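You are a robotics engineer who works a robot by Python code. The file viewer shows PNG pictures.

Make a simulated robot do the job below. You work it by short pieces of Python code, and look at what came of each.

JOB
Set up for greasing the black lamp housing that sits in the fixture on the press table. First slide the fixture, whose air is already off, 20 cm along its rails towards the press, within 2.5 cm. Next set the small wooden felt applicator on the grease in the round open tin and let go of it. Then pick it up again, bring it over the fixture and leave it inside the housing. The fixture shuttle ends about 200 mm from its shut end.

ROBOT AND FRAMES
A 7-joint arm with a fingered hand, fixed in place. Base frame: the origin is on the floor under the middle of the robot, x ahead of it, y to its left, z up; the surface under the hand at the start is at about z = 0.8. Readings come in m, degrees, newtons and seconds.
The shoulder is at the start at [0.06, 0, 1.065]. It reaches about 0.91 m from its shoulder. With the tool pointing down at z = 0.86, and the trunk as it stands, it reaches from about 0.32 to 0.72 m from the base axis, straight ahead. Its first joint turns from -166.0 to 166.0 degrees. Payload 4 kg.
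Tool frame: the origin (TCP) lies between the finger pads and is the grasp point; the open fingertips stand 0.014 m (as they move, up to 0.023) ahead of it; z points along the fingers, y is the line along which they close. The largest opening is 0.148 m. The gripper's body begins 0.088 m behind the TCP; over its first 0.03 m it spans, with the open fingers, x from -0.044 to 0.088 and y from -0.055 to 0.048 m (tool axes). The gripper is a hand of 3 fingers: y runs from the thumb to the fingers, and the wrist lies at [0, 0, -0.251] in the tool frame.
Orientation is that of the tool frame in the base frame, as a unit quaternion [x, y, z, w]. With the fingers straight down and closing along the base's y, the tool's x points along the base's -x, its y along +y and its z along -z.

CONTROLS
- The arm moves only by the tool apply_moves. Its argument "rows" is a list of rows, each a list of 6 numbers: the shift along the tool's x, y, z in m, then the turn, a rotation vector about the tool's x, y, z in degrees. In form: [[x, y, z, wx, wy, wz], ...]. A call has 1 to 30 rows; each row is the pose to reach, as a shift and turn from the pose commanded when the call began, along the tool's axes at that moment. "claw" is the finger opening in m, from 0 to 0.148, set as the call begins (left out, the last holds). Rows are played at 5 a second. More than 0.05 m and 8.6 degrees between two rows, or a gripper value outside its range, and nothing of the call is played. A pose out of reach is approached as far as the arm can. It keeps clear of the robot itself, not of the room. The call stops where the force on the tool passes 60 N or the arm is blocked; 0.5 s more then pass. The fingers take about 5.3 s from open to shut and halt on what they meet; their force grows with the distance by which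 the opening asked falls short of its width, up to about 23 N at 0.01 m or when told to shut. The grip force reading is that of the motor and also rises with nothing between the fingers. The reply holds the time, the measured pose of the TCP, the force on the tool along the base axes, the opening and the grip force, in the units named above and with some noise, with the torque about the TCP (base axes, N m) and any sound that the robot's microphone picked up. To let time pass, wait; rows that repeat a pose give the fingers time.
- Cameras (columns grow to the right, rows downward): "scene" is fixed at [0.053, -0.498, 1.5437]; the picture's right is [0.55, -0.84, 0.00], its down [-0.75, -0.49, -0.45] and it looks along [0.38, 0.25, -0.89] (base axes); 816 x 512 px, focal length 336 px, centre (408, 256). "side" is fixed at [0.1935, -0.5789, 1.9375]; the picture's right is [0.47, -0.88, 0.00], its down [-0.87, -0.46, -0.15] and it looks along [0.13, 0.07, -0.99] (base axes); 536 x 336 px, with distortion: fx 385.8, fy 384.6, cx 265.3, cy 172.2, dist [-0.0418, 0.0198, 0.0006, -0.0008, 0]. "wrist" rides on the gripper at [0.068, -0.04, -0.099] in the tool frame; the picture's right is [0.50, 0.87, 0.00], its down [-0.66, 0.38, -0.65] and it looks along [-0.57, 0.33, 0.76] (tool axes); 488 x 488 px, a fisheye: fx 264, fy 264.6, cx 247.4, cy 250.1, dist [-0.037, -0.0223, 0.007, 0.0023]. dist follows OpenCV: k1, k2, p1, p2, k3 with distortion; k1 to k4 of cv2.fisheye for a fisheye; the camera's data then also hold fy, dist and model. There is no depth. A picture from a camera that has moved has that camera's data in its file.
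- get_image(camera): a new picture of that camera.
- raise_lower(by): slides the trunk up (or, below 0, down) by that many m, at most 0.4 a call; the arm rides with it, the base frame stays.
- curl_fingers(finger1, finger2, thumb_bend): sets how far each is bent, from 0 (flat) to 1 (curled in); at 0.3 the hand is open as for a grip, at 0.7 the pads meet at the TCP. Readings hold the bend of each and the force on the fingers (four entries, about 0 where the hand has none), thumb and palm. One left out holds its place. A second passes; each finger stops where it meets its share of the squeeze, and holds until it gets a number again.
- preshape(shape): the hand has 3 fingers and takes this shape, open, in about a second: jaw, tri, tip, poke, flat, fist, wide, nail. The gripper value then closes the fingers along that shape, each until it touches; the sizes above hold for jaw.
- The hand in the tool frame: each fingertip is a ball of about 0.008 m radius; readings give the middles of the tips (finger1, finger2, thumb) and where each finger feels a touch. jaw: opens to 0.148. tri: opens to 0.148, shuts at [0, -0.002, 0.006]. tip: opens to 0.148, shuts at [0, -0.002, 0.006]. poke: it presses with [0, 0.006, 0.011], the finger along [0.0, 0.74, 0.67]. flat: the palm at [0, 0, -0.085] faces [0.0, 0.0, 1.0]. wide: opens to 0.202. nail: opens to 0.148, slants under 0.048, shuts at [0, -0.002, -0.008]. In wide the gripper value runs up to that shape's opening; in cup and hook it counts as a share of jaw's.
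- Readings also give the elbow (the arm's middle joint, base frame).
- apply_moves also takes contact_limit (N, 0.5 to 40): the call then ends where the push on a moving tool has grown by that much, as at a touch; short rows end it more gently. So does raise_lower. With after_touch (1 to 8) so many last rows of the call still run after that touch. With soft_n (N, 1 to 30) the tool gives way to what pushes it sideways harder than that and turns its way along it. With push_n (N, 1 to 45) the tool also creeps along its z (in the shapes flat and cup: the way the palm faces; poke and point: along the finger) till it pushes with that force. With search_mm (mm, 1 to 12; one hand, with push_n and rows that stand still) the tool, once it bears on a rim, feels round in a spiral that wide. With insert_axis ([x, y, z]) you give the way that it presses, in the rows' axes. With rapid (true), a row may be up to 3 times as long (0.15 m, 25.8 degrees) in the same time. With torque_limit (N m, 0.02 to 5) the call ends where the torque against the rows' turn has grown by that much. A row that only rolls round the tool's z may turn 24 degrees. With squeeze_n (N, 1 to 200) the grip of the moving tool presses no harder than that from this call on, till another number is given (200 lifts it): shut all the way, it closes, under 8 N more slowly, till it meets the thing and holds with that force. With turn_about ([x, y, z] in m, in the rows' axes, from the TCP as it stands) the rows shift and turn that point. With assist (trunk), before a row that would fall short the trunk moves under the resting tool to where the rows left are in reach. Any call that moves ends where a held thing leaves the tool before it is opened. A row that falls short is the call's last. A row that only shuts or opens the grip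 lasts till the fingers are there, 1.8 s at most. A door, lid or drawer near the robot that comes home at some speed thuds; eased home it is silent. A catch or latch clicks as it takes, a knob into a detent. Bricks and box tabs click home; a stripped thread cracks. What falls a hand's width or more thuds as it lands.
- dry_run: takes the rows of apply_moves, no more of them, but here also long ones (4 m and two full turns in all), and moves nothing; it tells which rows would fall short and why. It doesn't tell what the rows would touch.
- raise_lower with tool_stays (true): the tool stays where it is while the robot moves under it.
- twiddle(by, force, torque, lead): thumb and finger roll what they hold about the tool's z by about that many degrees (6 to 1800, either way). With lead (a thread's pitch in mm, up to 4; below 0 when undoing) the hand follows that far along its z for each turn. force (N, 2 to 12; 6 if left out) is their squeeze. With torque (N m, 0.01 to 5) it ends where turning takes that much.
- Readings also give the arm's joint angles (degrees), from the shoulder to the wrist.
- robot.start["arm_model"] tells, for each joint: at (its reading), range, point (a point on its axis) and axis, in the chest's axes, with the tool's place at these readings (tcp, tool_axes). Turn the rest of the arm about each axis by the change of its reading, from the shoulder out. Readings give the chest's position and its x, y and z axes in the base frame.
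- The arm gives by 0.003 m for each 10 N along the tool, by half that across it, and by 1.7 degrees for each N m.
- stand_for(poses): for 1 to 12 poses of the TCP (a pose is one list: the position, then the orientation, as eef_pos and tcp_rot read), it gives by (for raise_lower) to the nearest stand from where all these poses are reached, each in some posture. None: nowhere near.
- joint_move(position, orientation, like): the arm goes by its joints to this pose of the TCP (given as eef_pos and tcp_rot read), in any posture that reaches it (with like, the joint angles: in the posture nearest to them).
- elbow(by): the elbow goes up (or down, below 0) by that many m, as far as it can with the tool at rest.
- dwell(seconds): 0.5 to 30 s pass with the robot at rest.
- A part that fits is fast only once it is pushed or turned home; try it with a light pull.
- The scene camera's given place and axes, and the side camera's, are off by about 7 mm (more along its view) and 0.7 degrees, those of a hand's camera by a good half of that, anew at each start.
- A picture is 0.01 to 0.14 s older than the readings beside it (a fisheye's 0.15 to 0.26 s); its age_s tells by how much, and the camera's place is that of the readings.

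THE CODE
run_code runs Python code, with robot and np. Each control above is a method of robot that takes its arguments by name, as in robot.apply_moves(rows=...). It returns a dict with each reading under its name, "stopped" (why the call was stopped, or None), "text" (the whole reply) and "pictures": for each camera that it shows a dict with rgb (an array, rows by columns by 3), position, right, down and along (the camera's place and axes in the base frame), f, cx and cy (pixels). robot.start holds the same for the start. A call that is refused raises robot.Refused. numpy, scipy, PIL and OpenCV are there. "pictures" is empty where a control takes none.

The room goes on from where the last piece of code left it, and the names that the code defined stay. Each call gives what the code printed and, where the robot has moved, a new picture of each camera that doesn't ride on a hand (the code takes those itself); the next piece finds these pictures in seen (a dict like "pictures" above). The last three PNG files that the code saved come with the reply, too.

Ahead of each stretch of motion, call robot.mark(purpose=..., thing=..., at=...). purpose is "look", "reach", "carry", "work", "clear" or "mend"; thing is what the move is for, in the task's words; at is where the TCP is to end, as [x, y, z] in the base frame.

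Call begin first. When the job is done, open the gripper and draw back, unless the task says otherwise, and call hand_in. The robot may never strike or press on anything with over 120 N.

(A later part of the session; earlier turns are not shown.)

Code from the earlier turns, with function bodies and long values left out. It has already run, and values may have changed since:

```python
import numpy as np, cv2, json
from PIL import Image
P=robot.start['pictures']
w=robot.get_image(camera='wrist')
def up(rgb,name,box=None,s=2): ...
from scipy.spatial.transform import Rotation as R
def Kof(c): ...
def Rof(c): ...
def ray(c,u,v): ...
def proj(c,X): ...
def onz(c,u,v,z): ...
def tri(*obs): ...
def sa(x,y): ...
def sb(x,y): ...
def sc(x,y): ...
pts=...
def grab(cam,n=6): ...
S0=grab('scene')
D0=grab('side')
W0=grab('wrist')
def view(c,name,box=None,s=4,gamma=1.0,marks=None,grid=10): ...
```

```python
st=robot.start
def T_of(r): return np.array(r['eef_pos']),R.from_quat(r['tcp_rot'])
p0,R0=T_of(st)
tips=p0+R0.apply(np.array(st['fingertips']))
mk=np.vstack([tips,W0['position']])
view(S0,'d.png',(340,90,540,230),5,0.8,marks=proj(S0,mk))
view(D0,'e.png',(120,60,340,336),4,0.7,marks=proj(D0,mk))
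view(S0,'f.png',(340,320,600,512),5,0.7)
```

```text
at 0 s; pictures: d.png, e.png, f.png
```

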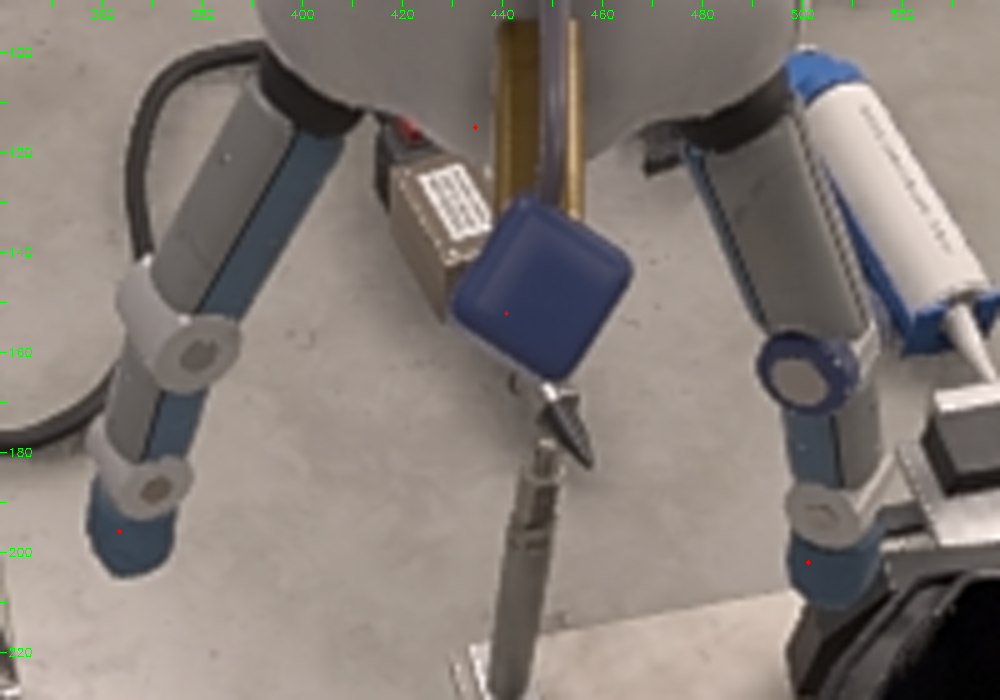

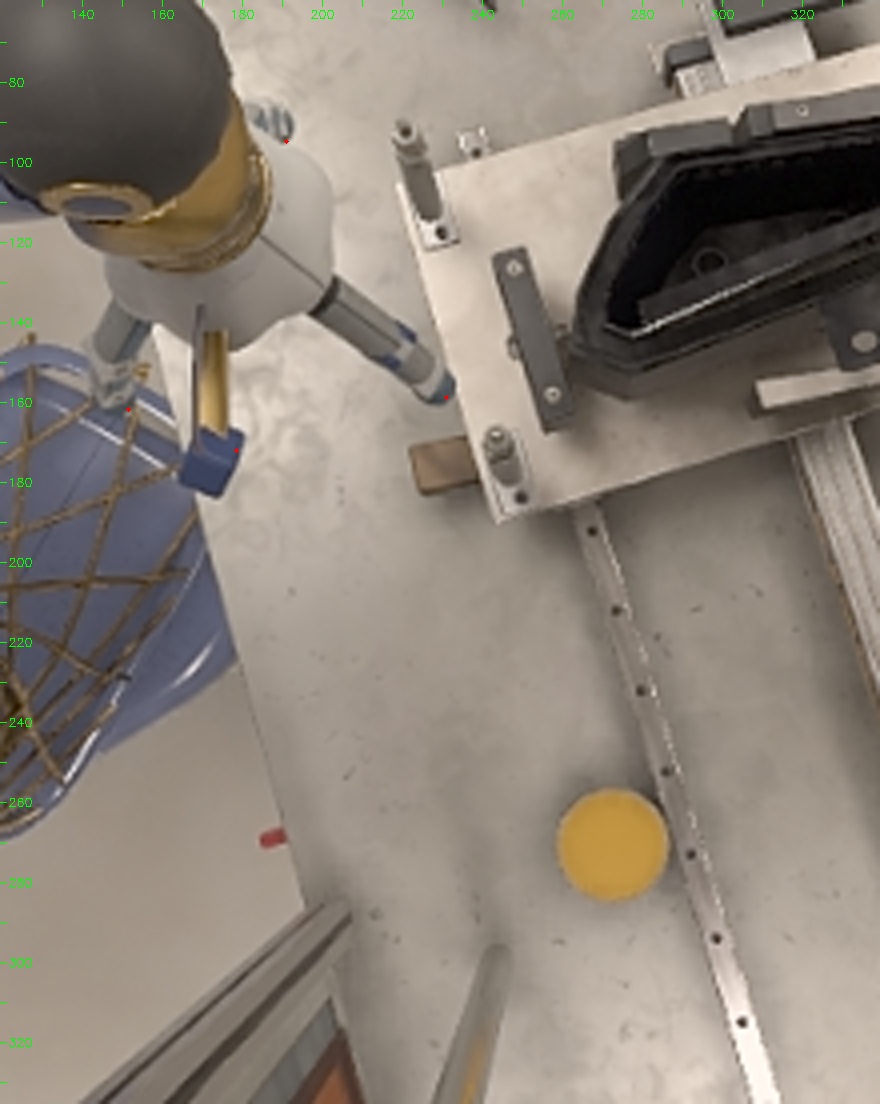

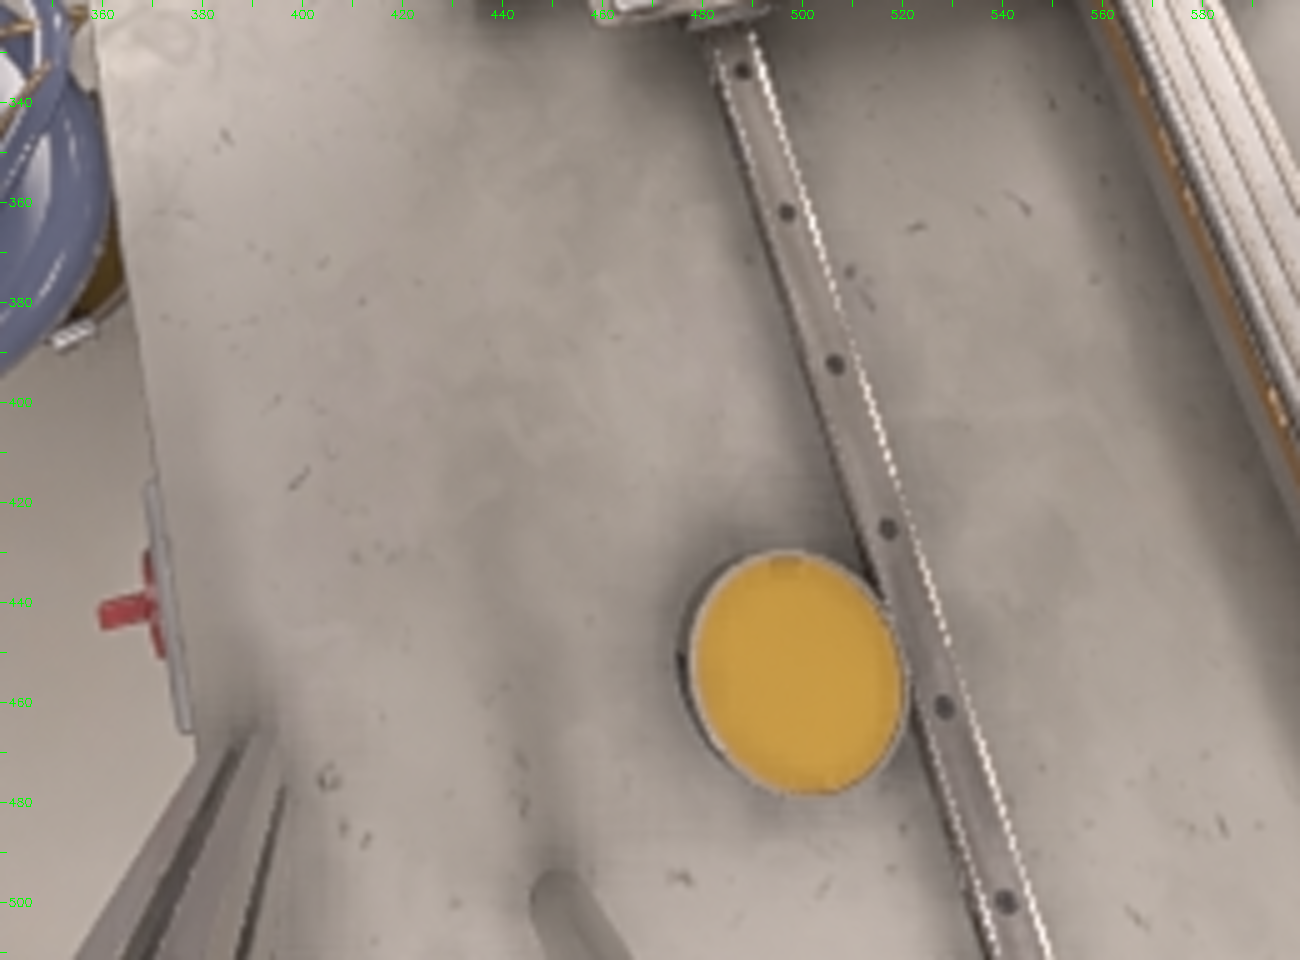

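```python
from scipy.optimize import least_squares
def mkf(cam,b0,b1,s): return lambda x,y:(cam,b0+(x+.5)/s-.5,b1+(y+.5)/s-.5)
A1=mkf('S',410,150,6);B1=mkf('D',200,60,8);C1=mkf('W0',90,50,6)
A2=mkf('S',560,110,5);B2=mkf('D',300,20,7);C2=mkf('W0',0,100,6)
A3=mkf('S',340,90,5);B3=mkf('D',120,60,4);A4=mkf('S',340,320,5)
A0=mkf('S',380,80,3);B0=mkf('D',0,0,3);C0=mkf('W0',0,0,2)
obs={
'boltNL':[A1(359,999),B1(402,994),C1(630,209)],
'boltNT':[A1(210,501),B1(243,465),C1(820,758)],
'boltFL':[A2(630,803),B2(795,808),C2(196,443)],
'scr1':[A1(375,535),B1(388,537),C1(626,711)],
'scr2':[A1(456,771),B1(465,788),C1(522,441)],
'postNL':[A1(427,752),B1(353,868),C1(519,358)],
'postNT':[A1(236,172),B1(166,250),C1(812,1106)],
'postFL':[A2(951,555),B2(951,641)],
'postFT':[A2(626,141),B2(751,126)],
'cornNL':[A1(301,1050),B1(357,1047),C1(697,157)],
'cornNT':[A1(121,428),C1(926,846)],
'h1':[A1(471,1104),B1(544,1062),C1(520,160)],
'h2':[A4(787,212),B1(592,1221),C1(470,18)],
'h3':[A4(835,363),B3(641,691),C0(322,62)],
'h4':[A4(888,528),B3(666,772)],
'h5':[A4(944,707),B3(691,854)],
'h6':[A4(1005,902),B3(716,938)],
'r1':[A2(498,934),B2(688,933),C2(287,298)],
'r2':[A2(570,1062),B2(736,1069),C2(240,192)],
'tab1':[A2(189,775),B2(253,877),C2(443,343)],
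'tab2':[A2(521,713),B2(605,778),C2(223,500)],
's1':[A2(49,424),B2(144,471)],
's2':[A2(218,414),B2(332,449)],
's3':[A2(348,387),B2(463,418)],
's4':[A2(463,369),B2(577,395)],
'drvtip':[A1(289,199),B0(731,189),C1(760,1110)],
'ring':[A1(745,556),B1(781,523),C1(250,733)],
'tin':[A4(797,672),B3(613,844)],
'apA':[A1(118,900),B1(177,893),C1(907,311)],
'apB':[A1(130,995),B1(200,990),C1(887,217)],
'mark1':[A4(917,227),B1(750,1217),C1(327,51)],
'mark2':[A4(1025,207),B1(879,1186),C1(214,101)],
'mark3':[A4(297,483),B3(348,774)],
'mark4':[A4(329,778),B3(376,914)],
'mark5':[A4(682,878),B3(559,941)],
'washer':[A2(775,479),B0(1422,174)],
'hole':[A2(711,414),B0(1398,137)],
}
cams={'S':S0,'D':D0,'W0':W0}
known=[(tips[0],A3(130,535),1.5),(tips[2],A3(833,565),1.5)]
def adj(c,d,local=False):
    c=dict(c);M=Rof(c)
    U,_,Vt=np.linalg.svd(M);M=U@Vt
    c['position']=np.array(c['position'])+M@d[:3]
    M=M@R.from_rotvec(d[3:]).as_matrix()
    c['right'],c['down'],c['along']=M.T
    return c
samez=[['h1','h2','h3','h4','h5','h6','r1','r2'],['boltNL','boltNT','boltFL'],['postNL','postNT','postFL','postFT'],['scr1','scr2'],['cornNL','cornNT'],['mark1','mark2','mark3','mark4','mark5'],['apA','apB']]
def BA(extra=None):
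    names=list(obs)
    X0=np.array([tri(*[(cams[c],u,v) for c,u,v in obs[n]])[0] for n in names])
    idx=lambda k:{'S':0,'D':1,'W':2}[k[0]]
    def res(x):
        d=x[:18].reshape(3,6);X=dict(zip(names,x[18:].reshape(-1,3)))
        cc={k:adj(c,d[idx(k)]) for k,c in cams.items()}
        r=[]
        for k in cc:
            L=[(X[n],u,v) for n in names for c,u,v in obs[n] if c==k]
            if L: r+=list(((proj(cc[k],[l[0] for l in L])-np.array([l[1:] for l in L]))/0.4).ravel())
        for Xk,(c,u,v),s in known: r+=list((proj(cc[c],Xk)[0]-[u,v])/s)
        for i,s in enumerate([1,1,.55]):
            r+=list(d[i,:3]/(np.array([.004,.004,.007])*s))+list(d[i,3:]/(np.radians(.45)*s))
        for g in samez:
            z=np.array([X[n][2] for n in g]);r+=list((z-z.mean())/0.0007)
        if extra: r+=list(extra(X))
        return np.array(r)
    o=least_squares(res,np.r_[np.zeros(18),X0.ravel()],loss='soft_l1',f_scale=2,x_scale=0.01)
    d=o.x[:18].reshape(3,6);X=dict(zip(names,o.x[18:].reshape(-1,3)))
    print('cost',o.cost,len(o.fun));print(d[:,:3],np.degrees(d[:,3:]))
    return d,X
dc,X=BA()
for n in X:
    e=[np.round(proj(adj(cams[c],dc['SDW'.index(c[0])]),X[n])[0]-[u,v],1).tolist() for c,u,v in obs[n]]
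    print(n,X[n],e)
print([np.linalg.norm(X['h%d'%i]-X['h%d'%(i+1)]) for i in range(1,6)])
for a,b in [('h1','h6'),('boltNT','boltNL'),('postNT','postNL'),('boltNL','boltFL'),('h1','r1')]:
    d=X[b]-X[a];print(a,b,np.degrees(np.arctan2(d[1],d[0])),np.linalg.norm(d))
```

```text
cost 18.61859737249147 238
[[-0.0021 -0.0037  0.0041]
 [ 0.0031  0.002   0.0012]
 [-0.0004 -0.0007  0.    ]] [[-0.3524 -0.257   0.1695]
 [-0.1239  0.0918 -0.3398]
 [-0.0151 -0.0901 -0.0028]]
boltNL [ 0.2829 -0.4894  0.8814] [[0.1, -0.1], [0.1, 0.3], [0.1, 0.1]]
boltNT [ 0.4225 -0.3497  0.8813] [[0.1, -0.0], [0.1, 0.1], [0.1, 0.0]]
boltFL [ 0.6235 -0.829   0.8813] [[0.1, 0.1], [-0.1, 0.0], [0.1, 0.1]]
scr1 [ 0.412  -0.4161  0.935 ] [[0.2, -0.0], [0.0, 0.0], [0.2, -0.0]]
scr2 [ 0.3487 -0.4795  0.935 ] [[-0.0, -0.1], [0.1, 0.1], [0.0, 0.0]]
postNL [ 0.2947 -0.4733  1.0496] [[0.2, -0.4], [-0.1, 0.0], [0.1, -0.3]]
postNT [ 0.434  -0.3336  1.0499] [[-0.2, 0.1], [0.0, -0.1], [-0.1, -0.0]]
postFL [ 0.6347 -0.8128  1.0499] [[-0.1, 0.1], [0.1, -0.1]]
postFT [ 0.7741 -0.6731  1.0498] [[-0.2, -0.2], [0.3, 0.3]]
cornNL [ 0.2612 -0.4815  0.8648] [[0.0, 0.3], [-0.3, -0.2], [-0.1, 0.1]]
cornNT [ 0.4418 -0.2988  0.8648] [[-0.1, -0.3], [-0.1, -0.3]]
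h1 [ 0.2911 -0.5412  0.82  ] [[-0.0, 0.2], [0.1, 0.1], [0.1, 0.2]]
h2 [ 0.2486 -0.5835  0.8199] [[-0.1, 0.1], [0.1, 0.0], [0.1, 0.1]]
h3 [ 0.2065 -0.6253  0.8197] [[-0.2, 0.0], [-0.2, -0.3], [-0.5, -0.2]]
h4 [ 0.1643 -0.6684  0.8199] [[-0.0, 0.1], [-0.0, -0.1]]
h5 [ 0.1217 -0.7107  0.8199] [[0.0, 0.0], [-0.0, -0.0]]
h6 [ 0.079  -0.753   0.8199] [[0.0, 0.1], [-0.0, -0.1]]
r1 [ 0.5772 -0.8259  0.8198] [[0.0, 0.0], [-0.1, 0.0], [-0.0, 0.1]]
r2 [ 0.5343 -0.8682  0.8199] [[0.2, 0.1], [-0.2, -0.2], [0.1, -0.0]]
tab1 [ 0.4677 -0.6426  0.9723] [[-0.1, 0.2], [-0.0, 0.0], [-0.1, 0.2]]
tab2 [ 0.566  -0.7409  0.9679] [[-0.1, -0.2], [0.0, -0.5], [-0.2, -0.8]]
s1 [ 0.5835 -0.5384  0.9828] [[-0.2, -0.2], [0.3, 0.3]]
s2 [ 0.6245 -0.5949  0.9836] [[0.0, 0.0], [-0.0, -0.0]]
s3 [ 0.6524 -0.6319  0.9968] [[0.0, 0.1], [-0.1, -0.1]]
s4 [ 0.6755 -0.6647  1.0065] [[-0.0, -0.1], [0.1, 0.1]]
drvtip [ 0.6063 -0.2883  0.8263] [[-0.0, -0.1], [-0.1, -0.1], [-0.1, -0.2]]
ring [ 0.4823 -0.5278  0.92  ] [[0.2, 0.7], [-0.3, -0.0], [-0.0, 0.6]]
tin [ 0.102  -0.6589  0.826 ] [[-0.0, -0.1], [0.0, 0.2]]
apA [ 0.2809 -0.3975  0.8401] [[-0.1, 0.2], [0.3, 0.2], [0.1, 0.3]]
apB [ 0.2541 -0.4201  0.8399] [[0.3, -0.2], [-0.2, -0.1], [0.1, -0.2]]
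mark1 [ 0.2781 -0.6342  0.8028] [[-0.0, -0.2], [0.3, 0.1], [0.1, -0.2]]
mark2 [ 0.3102 -0.6695  0.8028] [[0.1, 0.1], [-0.1, -0.0], [-0.0, 0.1]]
mark3 [ 0.0535 -0.469   0.8028] [[-0.1, -0.1], [0.1, 0.2]]
mark4 [-0.0224 -0.5342  0.8028] [[-0.0, 0.0], [0.0, -0.1]]
mark5 [ 0.0223 -0.6582  0.8028] [[0.0, -0.1], [-0.0, 0.1]]
washer [ 1.0493 -0.9433  0.6986] [[-0.0, -0.0], [0.0, 0.0]]
hole [ 1.077  -0.8999  0.7001] [[0.0, 0.1], [-0.1, -0.1]]
[np.float64(0.06001285324979211), np.float64(0.0593416844116597), np.float64(0.06033516503214457), np.float64(0.05995609492682742), np.float64(0.06013597047243598)]
h1 h6 -135.04640151566136 0.29977646112314943
boltNT boltNL -134.98341526609627 0.19755804461000295
postNT postNL -134.92047136310583 0.19731834827898773
boltNL boltFL -44.91444789734869 0.4809787117296223
h1 r1 -44.87188753854985 0.40356974982399874
at 0 s; pictures: none, as the robot has not moved
```

```python
Uv=np.array([-1,-1,0])/2**.5;Vv=np.array([1,-1,0])/2**.5;Zv=np.array([0,0,1.])
Mt=np.array([Uv,Vv,Zv])
def tb(X): return np.array(X)@Mt.T
def bs(q): return np.array(q)@Mt
def fix(c,k): return adj(c,dc['SDW'.index(k)])
Sf,Df,Wf=fix(S0,'S'),fix(D0,'D'),fix(W0,'W')
for n in ['postNL','postNT','cornNL','cornNT','tin','apA','apB','ring','scr1','scr2','h1']: print(n,tb(X[n]))
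print('rod',tb(onz(Sf,*A4(556,897)[1:],.8)),tb(onz(Df,*B3(496,958)[1:],.8)))
print('rod edges',tb(onz(Sf,*A4(530,905)[1:],.8)),tb(onz(Sf,*A4(582,885)[1:],.8)))
print('frame',[tb(onz(Sf,*A4(*p)[1:],.8)) for p in [(215,735),(270,728),(290,780)]],[tb(onz(Df,*B3(*p)[1:],.8)) for p in [(320,905),(345,898),(352,920)]])
def ortho(c,z,name,ur,vr,ppm=2500,gamma=.6):
    us=np.arange(ur[0],ur[1],1/ppm);vs=np.arange(vr[0],vr[1],1/ppm)
    VV,UU=np.meshgrid(vs,us)
    Q=bs(np.c_[UU.ravel(),VV.ravel(),np.full(UU.size,z)])
    p=proj(c,Q).reshape(*UU.shape,2).astype(np.float32)
    a=cv2.remap((255*(np.asarray(c['rgb'],float)/255)**gamma).astype(np.float32),p[...,0],p[...,1],cv2.INTER_CUBIC).clip(0,255).astype(np.uint8).copy()
    for u in np.arange(np.ceil(ur[0]/.02)*.02,ur[1],.02):
        y=int((u-ur[0])*ppm);cv2.line(a,(0,y),(8,y),(0,255,0),1);cv2.putText(a,'%.2f'%u,(10,y+4),0,.4,(0,255,0),1)
        for v in np.arange(np.ceil(vr[0]/.02)*.02,vr[1],.02): cv2.circle(a,(int((v-vr[0])*ppm),y),1,(0,255,0),-1)
    for v in np.arange(np.ceil(vr[0]/.02)*.02,vr[1],.02):
        x=int((v-vr[0])*ppm);cv2.line(a,(x,0),(x,8),(0,255,0),1);cv2.putText(a,'%.2f'%v,(x-14,20),0,.4,(0,255,0),1)
    if name: Image.fromarray(a).save(name)
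    return a
ortho(Df,.975,'a.png',(-.12,.18),(.5,1.06))
ortho(Sf,.975,'b.png',(-.12,.18),(.5,1.06))
ortho(Sf,.826,'c.png',(.05,.52),(.3,.65))
```

```text
postNL [0.1263 0.5431 1.0496]
postNT [-0.071   0.5428  1.0499]
cornNL [0.1557 0.5252 0.8648]
cornNT [-0.1011  0.5237  0.8648]
tin [0.3938 0.538  0.826 ]
apA [0.0824 0.4797 0.8401]
apB [0.1174 0.4767 0.8399]
ring [0.0321 0.7142 0.92  ]
scr1 [0.0029 0.5856 0.935 ]
scr2 [0.0926 0.5856 0.935 ]
h1 [0.1768 0.5885 0.82  ]
rod [0.4464 0.4351 0.8   ] [0.4481 0.4348 0.8   ]
rod edges [0.4467 0.4253 0.8   ] [0.4448 0.4453 0.8   ]
frame [array([0.3716, 0.3226, 0.8   ]), array([0.3737, 0.3433, 0.8   ]), array([0.3914, 0.3475, 0.8   ])] [array([0.3765, 0.3247, 0.8   ]), array([0.3769, 0.3432, 0.8   ]), array([0.3931, 0.3438, 0.8   ])]
at 0 s; pictures: a.png, b.png, c.png
```

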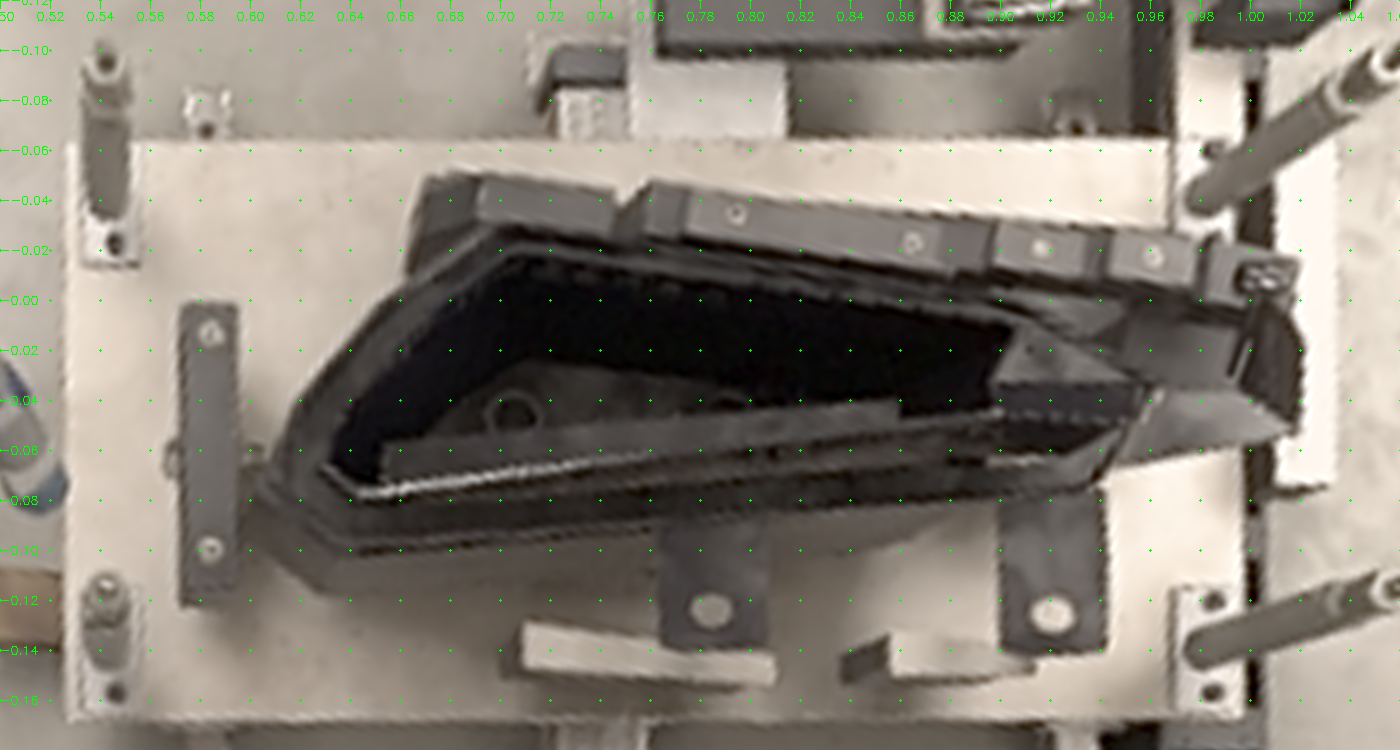

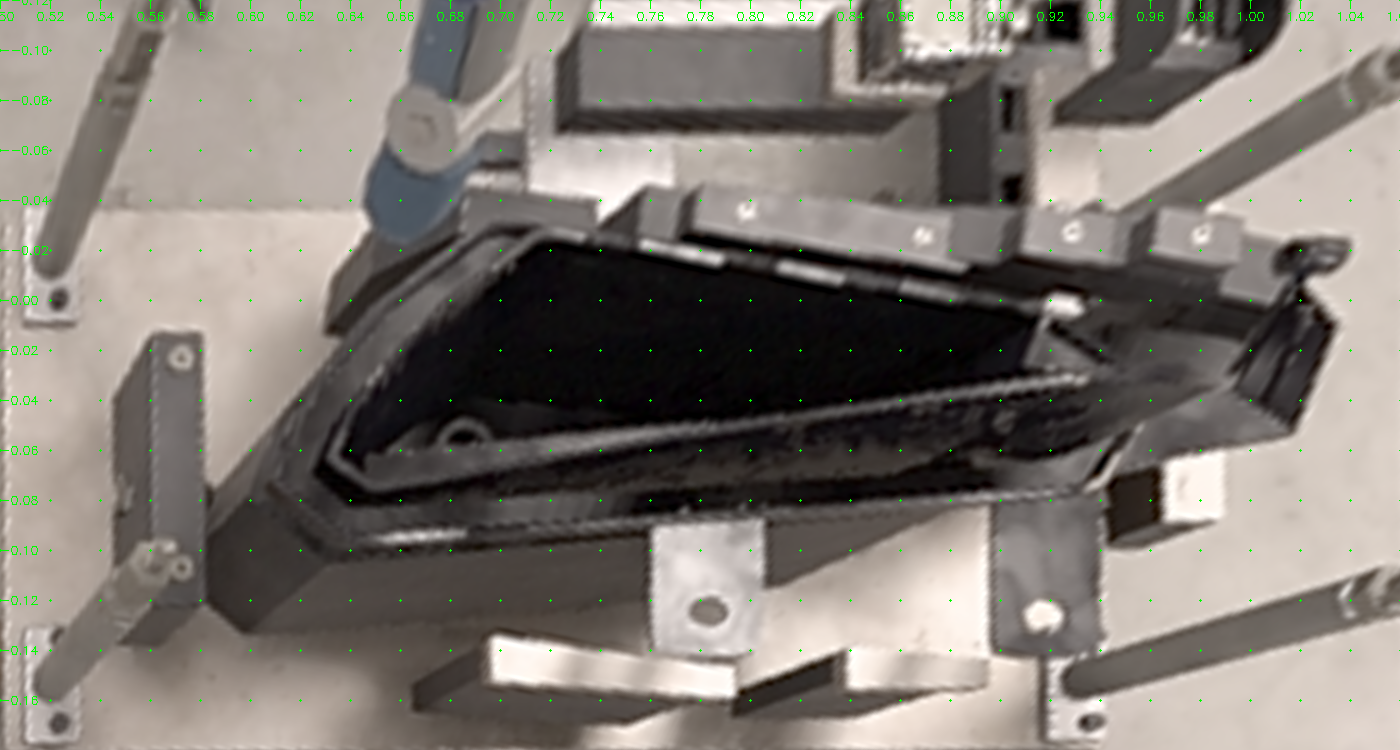

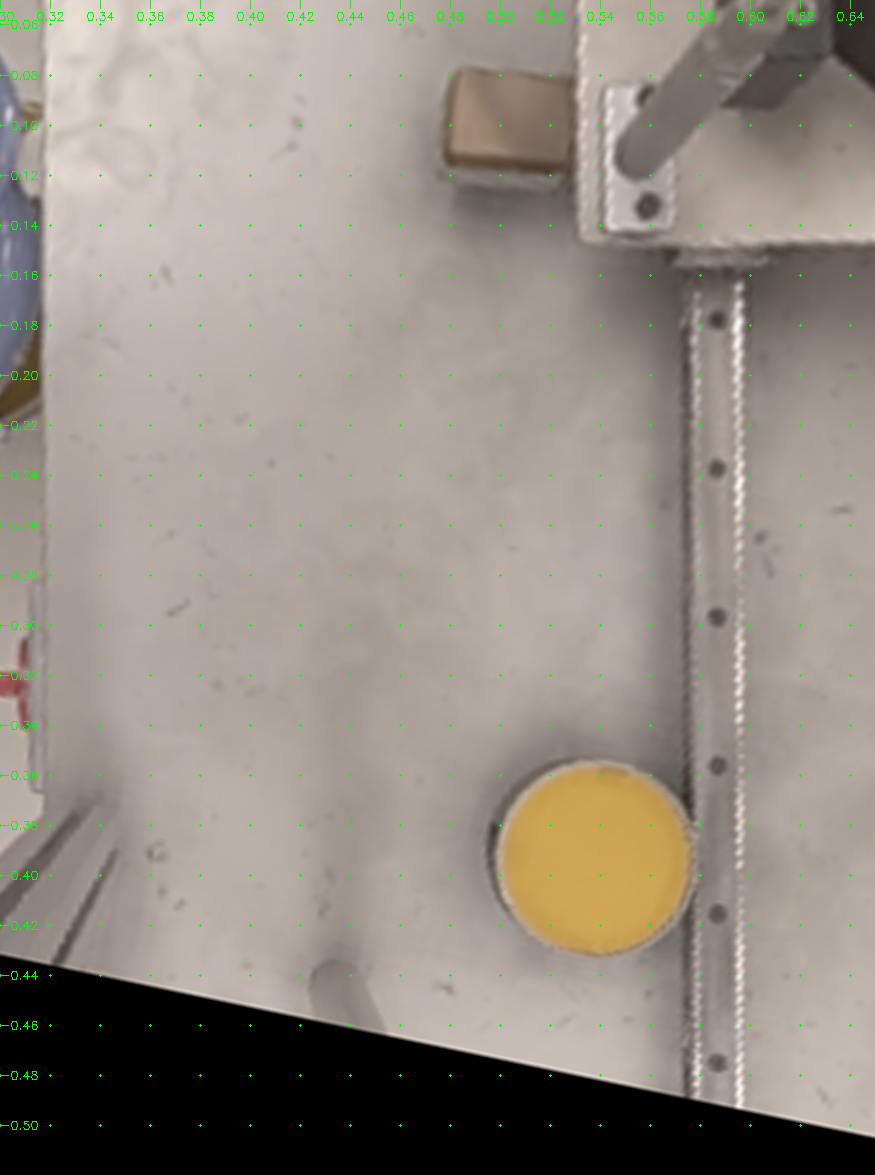

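```python
from scipy.spatial.transform import Slerp, RotationSpline
from scipy.interpolate import PchipInterpolator
print(w.keys())
cmd=[np.array([0.2767,-0.3854,1.2676]),R.from_quat([0,1,0,0])]
def orient(yaw=0,tilt=0,tdir=None):
    # tool y along V turned by yaw (deg) toward +U; wrist leans by tilt toward azimuth tdir (deg from +V toward +U; default: the thumb side)
    a=np.radians(yaw);y=np.cos(a)*Vv+np.sin(a)*Uv;z=-Zv;x=np.cross(y,z)
    Rm=R.from_matrix(np.c_[x,y,z])
    b=np.radians(yaw+180 if tdir is None else tdir);l=np.cos(b)*Vv+np.sin(b)*Uv
    return R.from_rotvec(np.cross(Zv,l)*np.radians(tilt))*Rm
def plan(wps,step=0.03,ang=7.5,ease=(3,3),start=None):
    s0=start or cmd
    ps=np.array([s0[0]]+[w[0] for w in wps]);rv=[np.zeros(3)]+[(w[1]*s0[1].inv()).as_rotvec() for w in wps];rv=np.array(rv)
    d=np.maximum(np.linalg.norm(np.diff(ps,axis=0),axis=1)/step,np.degrees(np.linalg.norm(np.diff(rv,axis=0),axis=1))/ang)+1e-6
    t=np.r_[0,np.cumsum(d)]
    fp=PchipInterpolator(t,tb(ps));fr=PchipInterpolator(t,tb(rv))
    tt=np.linspace(0,t[-1],600);pp=fp(tt);rr=R.from_rotvec(bs(fr(tt)))
    dd=np.maximum(np.linalg.norm(np.diff(pp,axis=0),axis=1)/step,np.degrees((rr[1:]*rr[:-1].inv()).magnitude())/ang)+1e-9
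    s=np.r_[0,np.cumsum(dd)]
    n=1
    while True:
        i=np.arange(n);v=np.minimum(1,np.minimum((i+1)/(ease[0]+1),(n-i)/(ease[1]+1)))
        if v.sum()>=s[-1]: break
        n+=1
    ti=np.interp(np.cumsum(v)/v.sum()*s[-1],s,tt)
    return [(bs(fp(x)),R.from_rotvec(bs(fr(x)))*s0[1]) for x in ti]
def torows(poses,s0=None):
    s0=s0 or cmd
    return [list(map(float,np.r_[s0[1].inv().apply(p-s0[0]),np.degrees((s0[1].inv()*r).as_rotvec())])) for p,r in poses]
def brief(r):
    print('t',r['t'],'stopped',r['stopped'],'| pos tb',tb(r['eef_pos']),'cmd tb',tb(cmd[0]),'rot err',np.round(np.degrees((R.from_quat(r['tcp_rot'])*cmd[1].inv()).as_rotvec()),2),'F tb',np.round(tb(r['wrist_force']),1))
    print(r['text'])
def go(poses,**kw):
    global last
    r=robot.apply_moves(rows=torows(poses),**kw);last=r
    if r['stopped']: cmd[0],cmd[1]=T_of(r)
    else: cmd[0],cmd[1]=poses[-1]
    brief(r);return r
Rp=orient(5)
pA=plan([(bs([-0.066,0.539,1.13]),orient(-20)),(bs([-0.071,0.5428,1.08]),orient(0))],step=.025,ang=8,ease=(2,2))
print(len(pA))
for p,r in pA: print(tb(p),np.round(tb(r.apply([0,1,0])),2))
print(robot.dry_run(rows=torows(pA+[(bs([-0.071,0.5428,.99]),Rp),(bs([0.03,0.5428,.99]),Rp),(bs([0.135,0.5428,.99]),Rp),(bs([0.11,0.46,.97]),orient(5,10)),(bs([0.102,0.497,.835]),orient(5,15))]))['text'])
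```

```text
dict_keys(['stopped', 'text', 'taken', 'pictures'])
19
[0.0714 0.4707 1.2673] [-0.74 -0.67  0.  ]
[0.0607 0.4757 1.266 ] [-0.8 -0.6  0. ]
[0.0455 0.4829 1.2628] [-0.87 -0.49  0.  ]
[0.0312 0.4897 1.2579] [-0.93 -0.36  0.  ]
[0.0177 0.496  1.2517] [-0.97 -0.23  0.  ]
[0.0052 0.502  1.2441] [-1.   -0.09  0.  ]
[-0.0063  0.5076  1.2353] [-1.    0.05  0.  ]
[-0.017   0.5128  1.2254] [-0.98  0.18  0.  ]
[-0.0267  0.5175  1.2146] [-0.95  0.32  0.  ]
[-0.0354  0.5219  1.203 ] [-0.9   0.45  0.  ]
[-0.0432  0.5259  1.1907] [-0.82  0.57  0.  ]
[-0.05    0.5295  1.1777] [-0.74  0.67  0.  ]
[-0.0558  0.5327  1.1644] [-0.64  0.77  0.  ]
[-0.0607  0.5355  1.1507] [-0.53  0.85  0.  ]
[-0.0645  0.538   1.1367] [-0.4   0.91  0.  ]
[-0.0674  0.54    1.1217] [-0.27  0.96  0.  ]
[-0.0696  0.5416  1.1018] [-0.14  0.99  0.  ]
[-0.0707  0.5424  1.0872] [-0.05  1.    0.  ]
[-0.071   0.5428  1.08  ] [-0.  1.  0.]
every row is in reach
fingertips at the last pose, as now bent (base frame): [[0.36, -0.41, 0.839], [0.251, -0.501, 0.839], [0.229, -0.364, 0.807]]
at 0 s; pictures: scene, side
```

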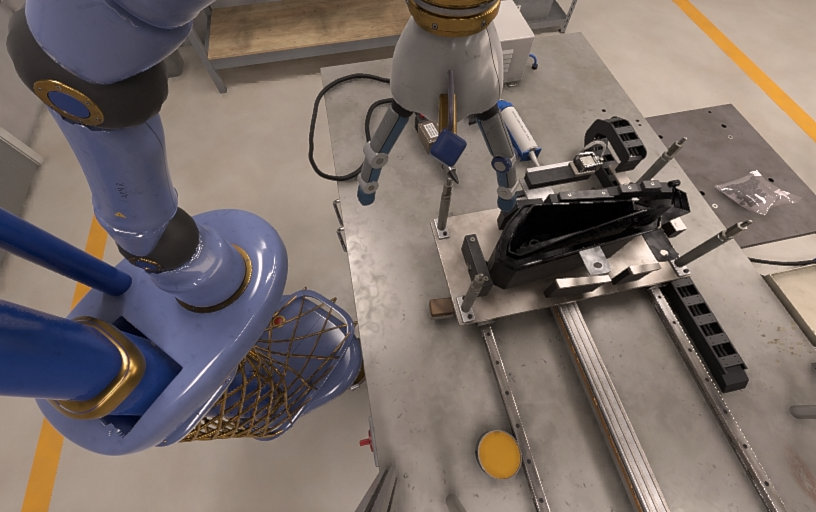

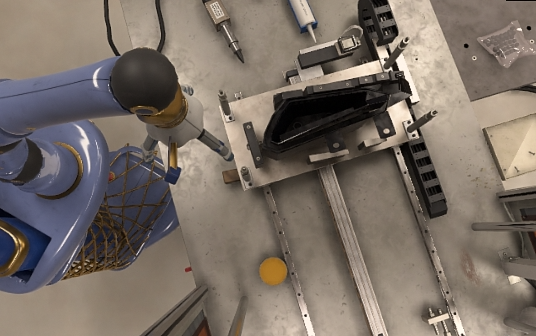

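```python
pA=plan([(bs([-0.066,0.539,1.13]),orient(-15)),(bs([-0.071,0.5428,1.08]),Rp)],step=.025,ang=8,ease=(2,2))
robot.mark(purpose='reach',thing='fixture (its rear post)',at=bs([-0.071,0.5428,.99]).tolist())
r1=go(pA,claw=0.06)
S1=grab('scene',4);D1=grab('side',4);W1=grab('wrist',4)
mk=np.array([X[n] for n in X])
view(W1,'a.png',None,2.5,0.7,marks=proj(fix(W1,'W'),mk),grid=20)
view(S1,'b.png',(360,30,560,260),5,0.8)
```

```text
t 4.5 stopped None | pos tb [-0.0713  0.5435  1.0786] cmd tb [-0.071   0.5428  1.08  ] rot err [ 0.07  0.15 -0.23] F tb [-0.1 -1.  -0.4]
t: 4.5
eef_pos: [0.4347, -0.3339, 1.0786]
tcp_rot: [0.94, 0.34, -0.001, -0.001]
wrist_force: [-0.6, 0.8, -0.4]
ft_torque: [0.01, -0.03, 0.0]
grip_width: 0.059
grasp_force: 0.0
shape: jaw
bend: [0.54, 0.54, 0.54]
finger forces: [0.1, 0.1, 0.0, 0.0, 0.0, 0.0]
fingertips: [[0.0321, 0.0177, 0.0066], [-0.032, 0.019, 0.0058], [-0.0001, -0.0376, 0.0064]]
joint angles: [30.0, 26.2, -17.3, 75.1, 7.7, 80.0, 3.2]
elbow: [0.2092, -0.0983, 1.35]
joints allow a turn about the tool's z of: [200.0, -190.0]
trunk travel left (down, up): [-0.5, 0.09]
chest position: [0.0006, -0.0013, 1.0655]
chest axes: [[1.0, 0.0, -0.0001], [0.0, 1.0, 0.0], [0.0001, 0.0, 1.0]]
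at 4 s; pictures: scene, side, a.png, b.png
```

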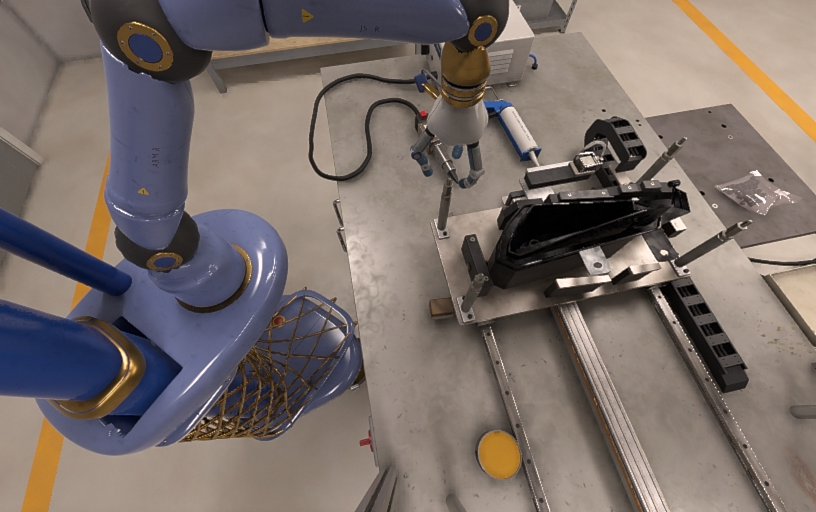

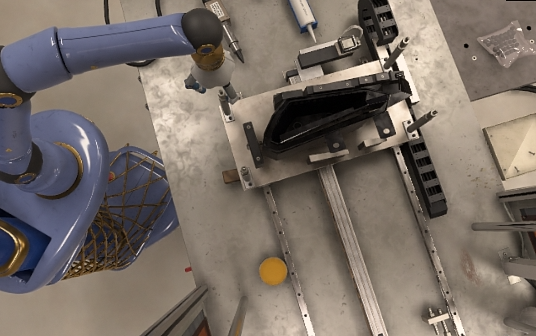

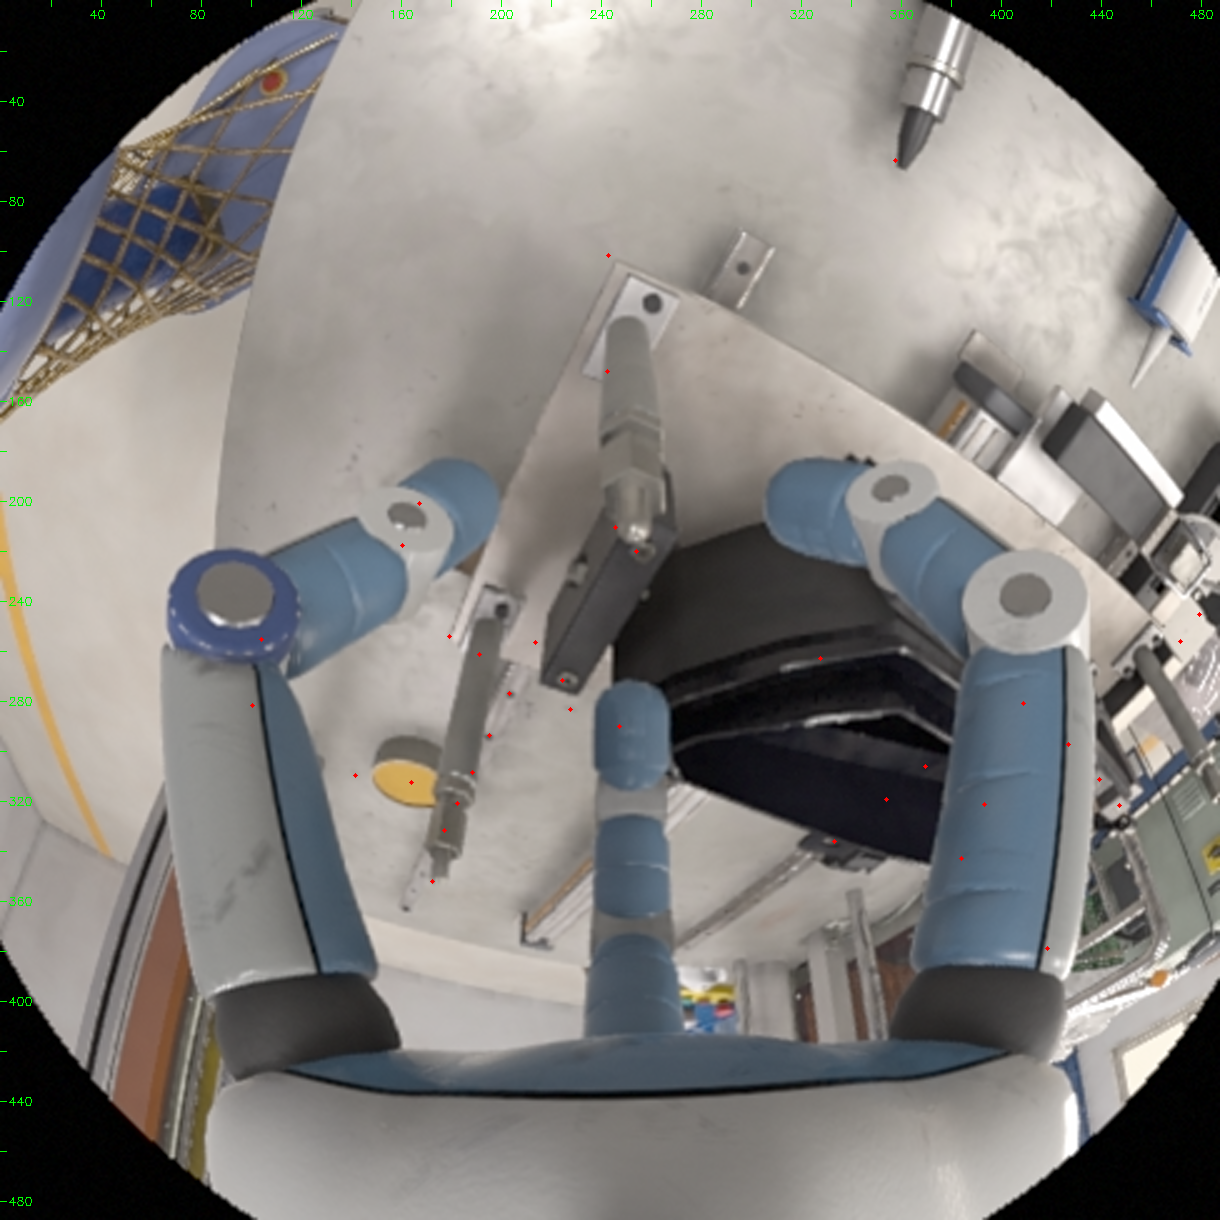

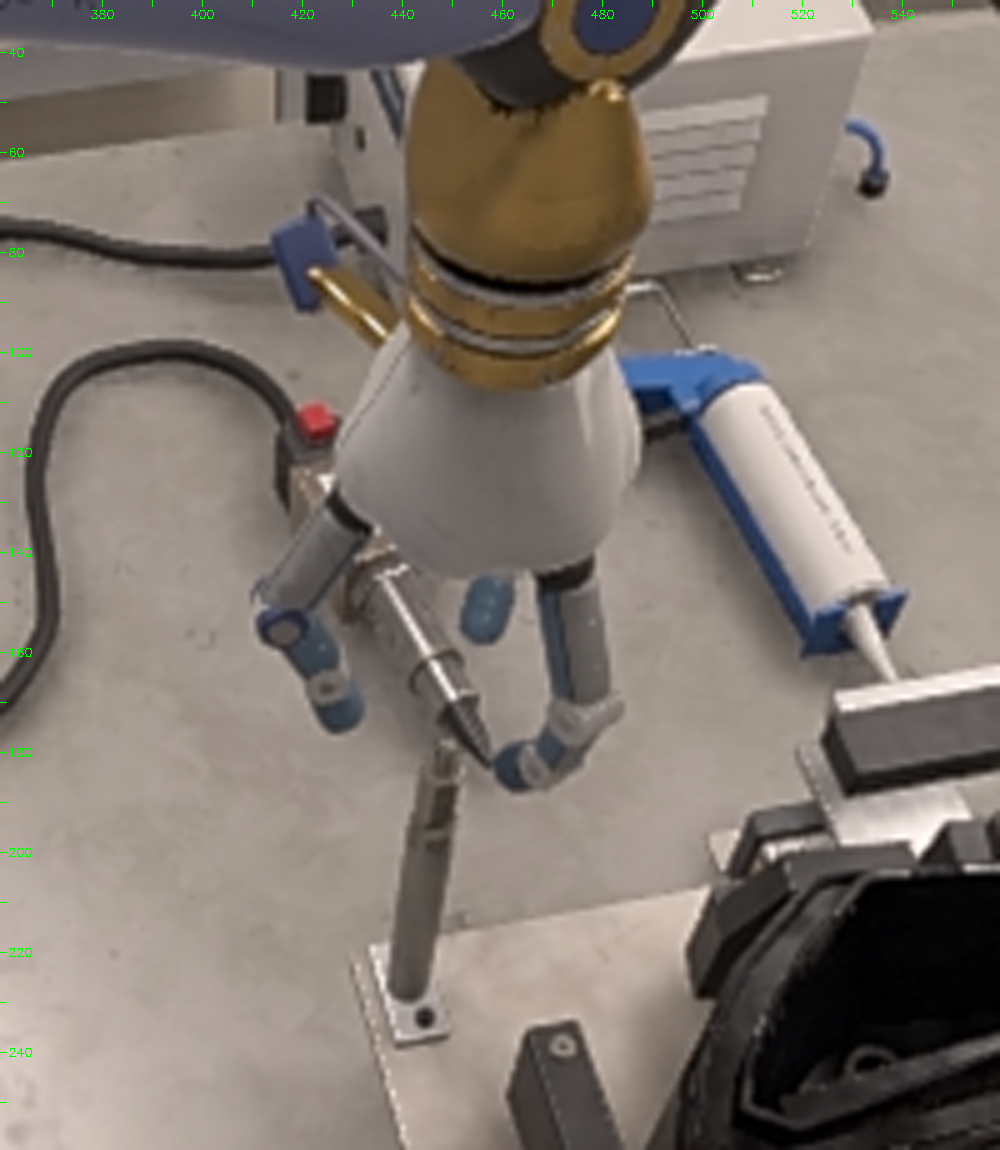

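```python
def grab(cam,n=4):
    cs=[robot.get_image(camera=cam)['pictures'][cam] for i in range(n)]
    c=dict(cs[-1])
    for k in ['rgb','position','right','down','along']: c[k]=np.mean([np.asarray(x[k],float) for x in cs],0)
    return c
W1b=grab('wrist',6); print(W1b['position'],W1['position'],np.abs(W1b['rgb']-W1['rgb']).mean())
W1=W1b
cams['W1']=W1
E=mkf('W1',0,0,2.5)
obs['postNT'].append(E(636,533));obs['boltNL'].append(E(501,610));obs['scr1'].append(E(643,550));obs['scr2'].append(E(567,681))
obs['drvtip'].append(E(902,168));obs['tin'].append(E(413,782));obs['postNL'].append(E(440,876))
tp=np.array(r1['fingertips']);p1,R1=T_of(r1);t1=p1+R1.apply(tp)
print(proj(W1,t1)*2.5)
dc,X=BA()
for n in ['postNT','postNL','boltNL','scr1','scr2','tin','apA','apB','h1','mark1','ring','cornNT']:
    e=[np.round(proj(fix(cams[c],c[0]),X[n])[0]-[u,v],1).tolist() for c,u,v in obs[n]]
    print(n,tb(X[n]),e)
d=X['h6']-X['h1'];print(np.degrees(np.arctan2(d[1],d[0])))
# knuckles of thumb: side face plane x=+0.009 in tool frame
def tool_ray(c,pose,u,v):
    o,d=ray(c,u,v);return pose[1].inv().apply(o-pose[0]),pose[1].inv().apply(d)
for nm,c,pose,pts_ in [('0.059',fix(W1,'W'),(p1,R1),[E(235,595),E(406,515)]),('0.148',fix(W0,'W'),(p0,R0),[C0(154,474),C0(179,354)])]:
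    for _,u,v in pts_:
        o,d=tool_ray(c,pose,u,v);print(nm,o+d*(0.0095-o[0])/d[0])
view(W1,'a.png',(100,80,400,380),4,0.6,marks=proj(fix(W1,'W'),np.vstack([[X[n] for n in X],t1])),grid=10)
```

```text
[ 0.4635 -0.2591  1.1782] [ 0.4635 -0.2591  1.1782] 1.9927633653960999
[[779.3822 502.8164]
 [616.3703 709.0414]
 [441.6766 505.0962]]
cost 97.65735187012322 252
[[-0.0022 -0.0021  0.0009]
 [ 0.0003  0.0053 -0.0061]
 [-0.0024 -0.0033 -0.0021]] [[-0.2029 -0.1742  0.2703]
 [ 0.0996  0.4052 -0.2535]
 [-0.5201 -0.0118  0.0959]]
postNT [-0.0721  0.5455  1.0491] [[0.3, 0.0], [0.4, 0.1], [-0.5, 0.1], [-0.2, -0.3]]
postNL [0.1267 0.5445 1.0477] [[0.1, -0.2], [-0.2, 0.3], [0.4, -0.1], [0.3, 0.3]]
boltNL [0.1409 0.5529 0.8542] [[-0.1, 0.3], [1.2, -0.7], [0.7, 1.9], [-0.4, 4.7]]
scr1 [0.0021 0.5874 0.9344] [[0.1, -0.3], [-0.4, 0.2], [0.3, -0.0], [0.2, 0.2]]
scr2 [0.093  0.587  0.9352] [[0.0, -0.3], [-0.4, 0.5], [-0.2, -0.3], [0.2, -0.3]]
tin [0.3951 0.5385 0.8286] [[0.4, -0.2], [-0.6, 0.4], [0.1, -0.1]]
apA [0.0802 0.4817 0.8317] [[-0.2, 0.2], [0.2, 0.1], [-0.0, 0.3]]
apB [0.1157 0.4785 0.8315] [[0.3, -0.1], [-0.4, -0.2], [0.0, -0.2]]
h1 [0.176  0.5923 0.8099] [[-0.0, 0.2], [0.1, 0.0], [0.1, 0.2]]
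mark1 [0.2523 0.6499 0.7915] [[-0.1, -0.1], [0.3, -0.0], [0.1, -0.2]]
ring [0.0302 0.7193 0.9147] [[0.2, 0.7], [-0.3, -0.1], [-0.0, 0.5]]
cornNT [-0.1068  0.5267  0.857 ] [[-0.2, -0.4], [-0.2, -0.4]]
-135.19550248034633
0.059 [ 0.0095 -0.0629 -0.0426]
0.059 [ 0.0095 -0.0464 -0.0125]
0.148 [ 0.0095 -0.0669 -0.0465]
0.148 [ 0.0095 -0.0787 -0.0165]
at 4 s; pictures: a.png
```

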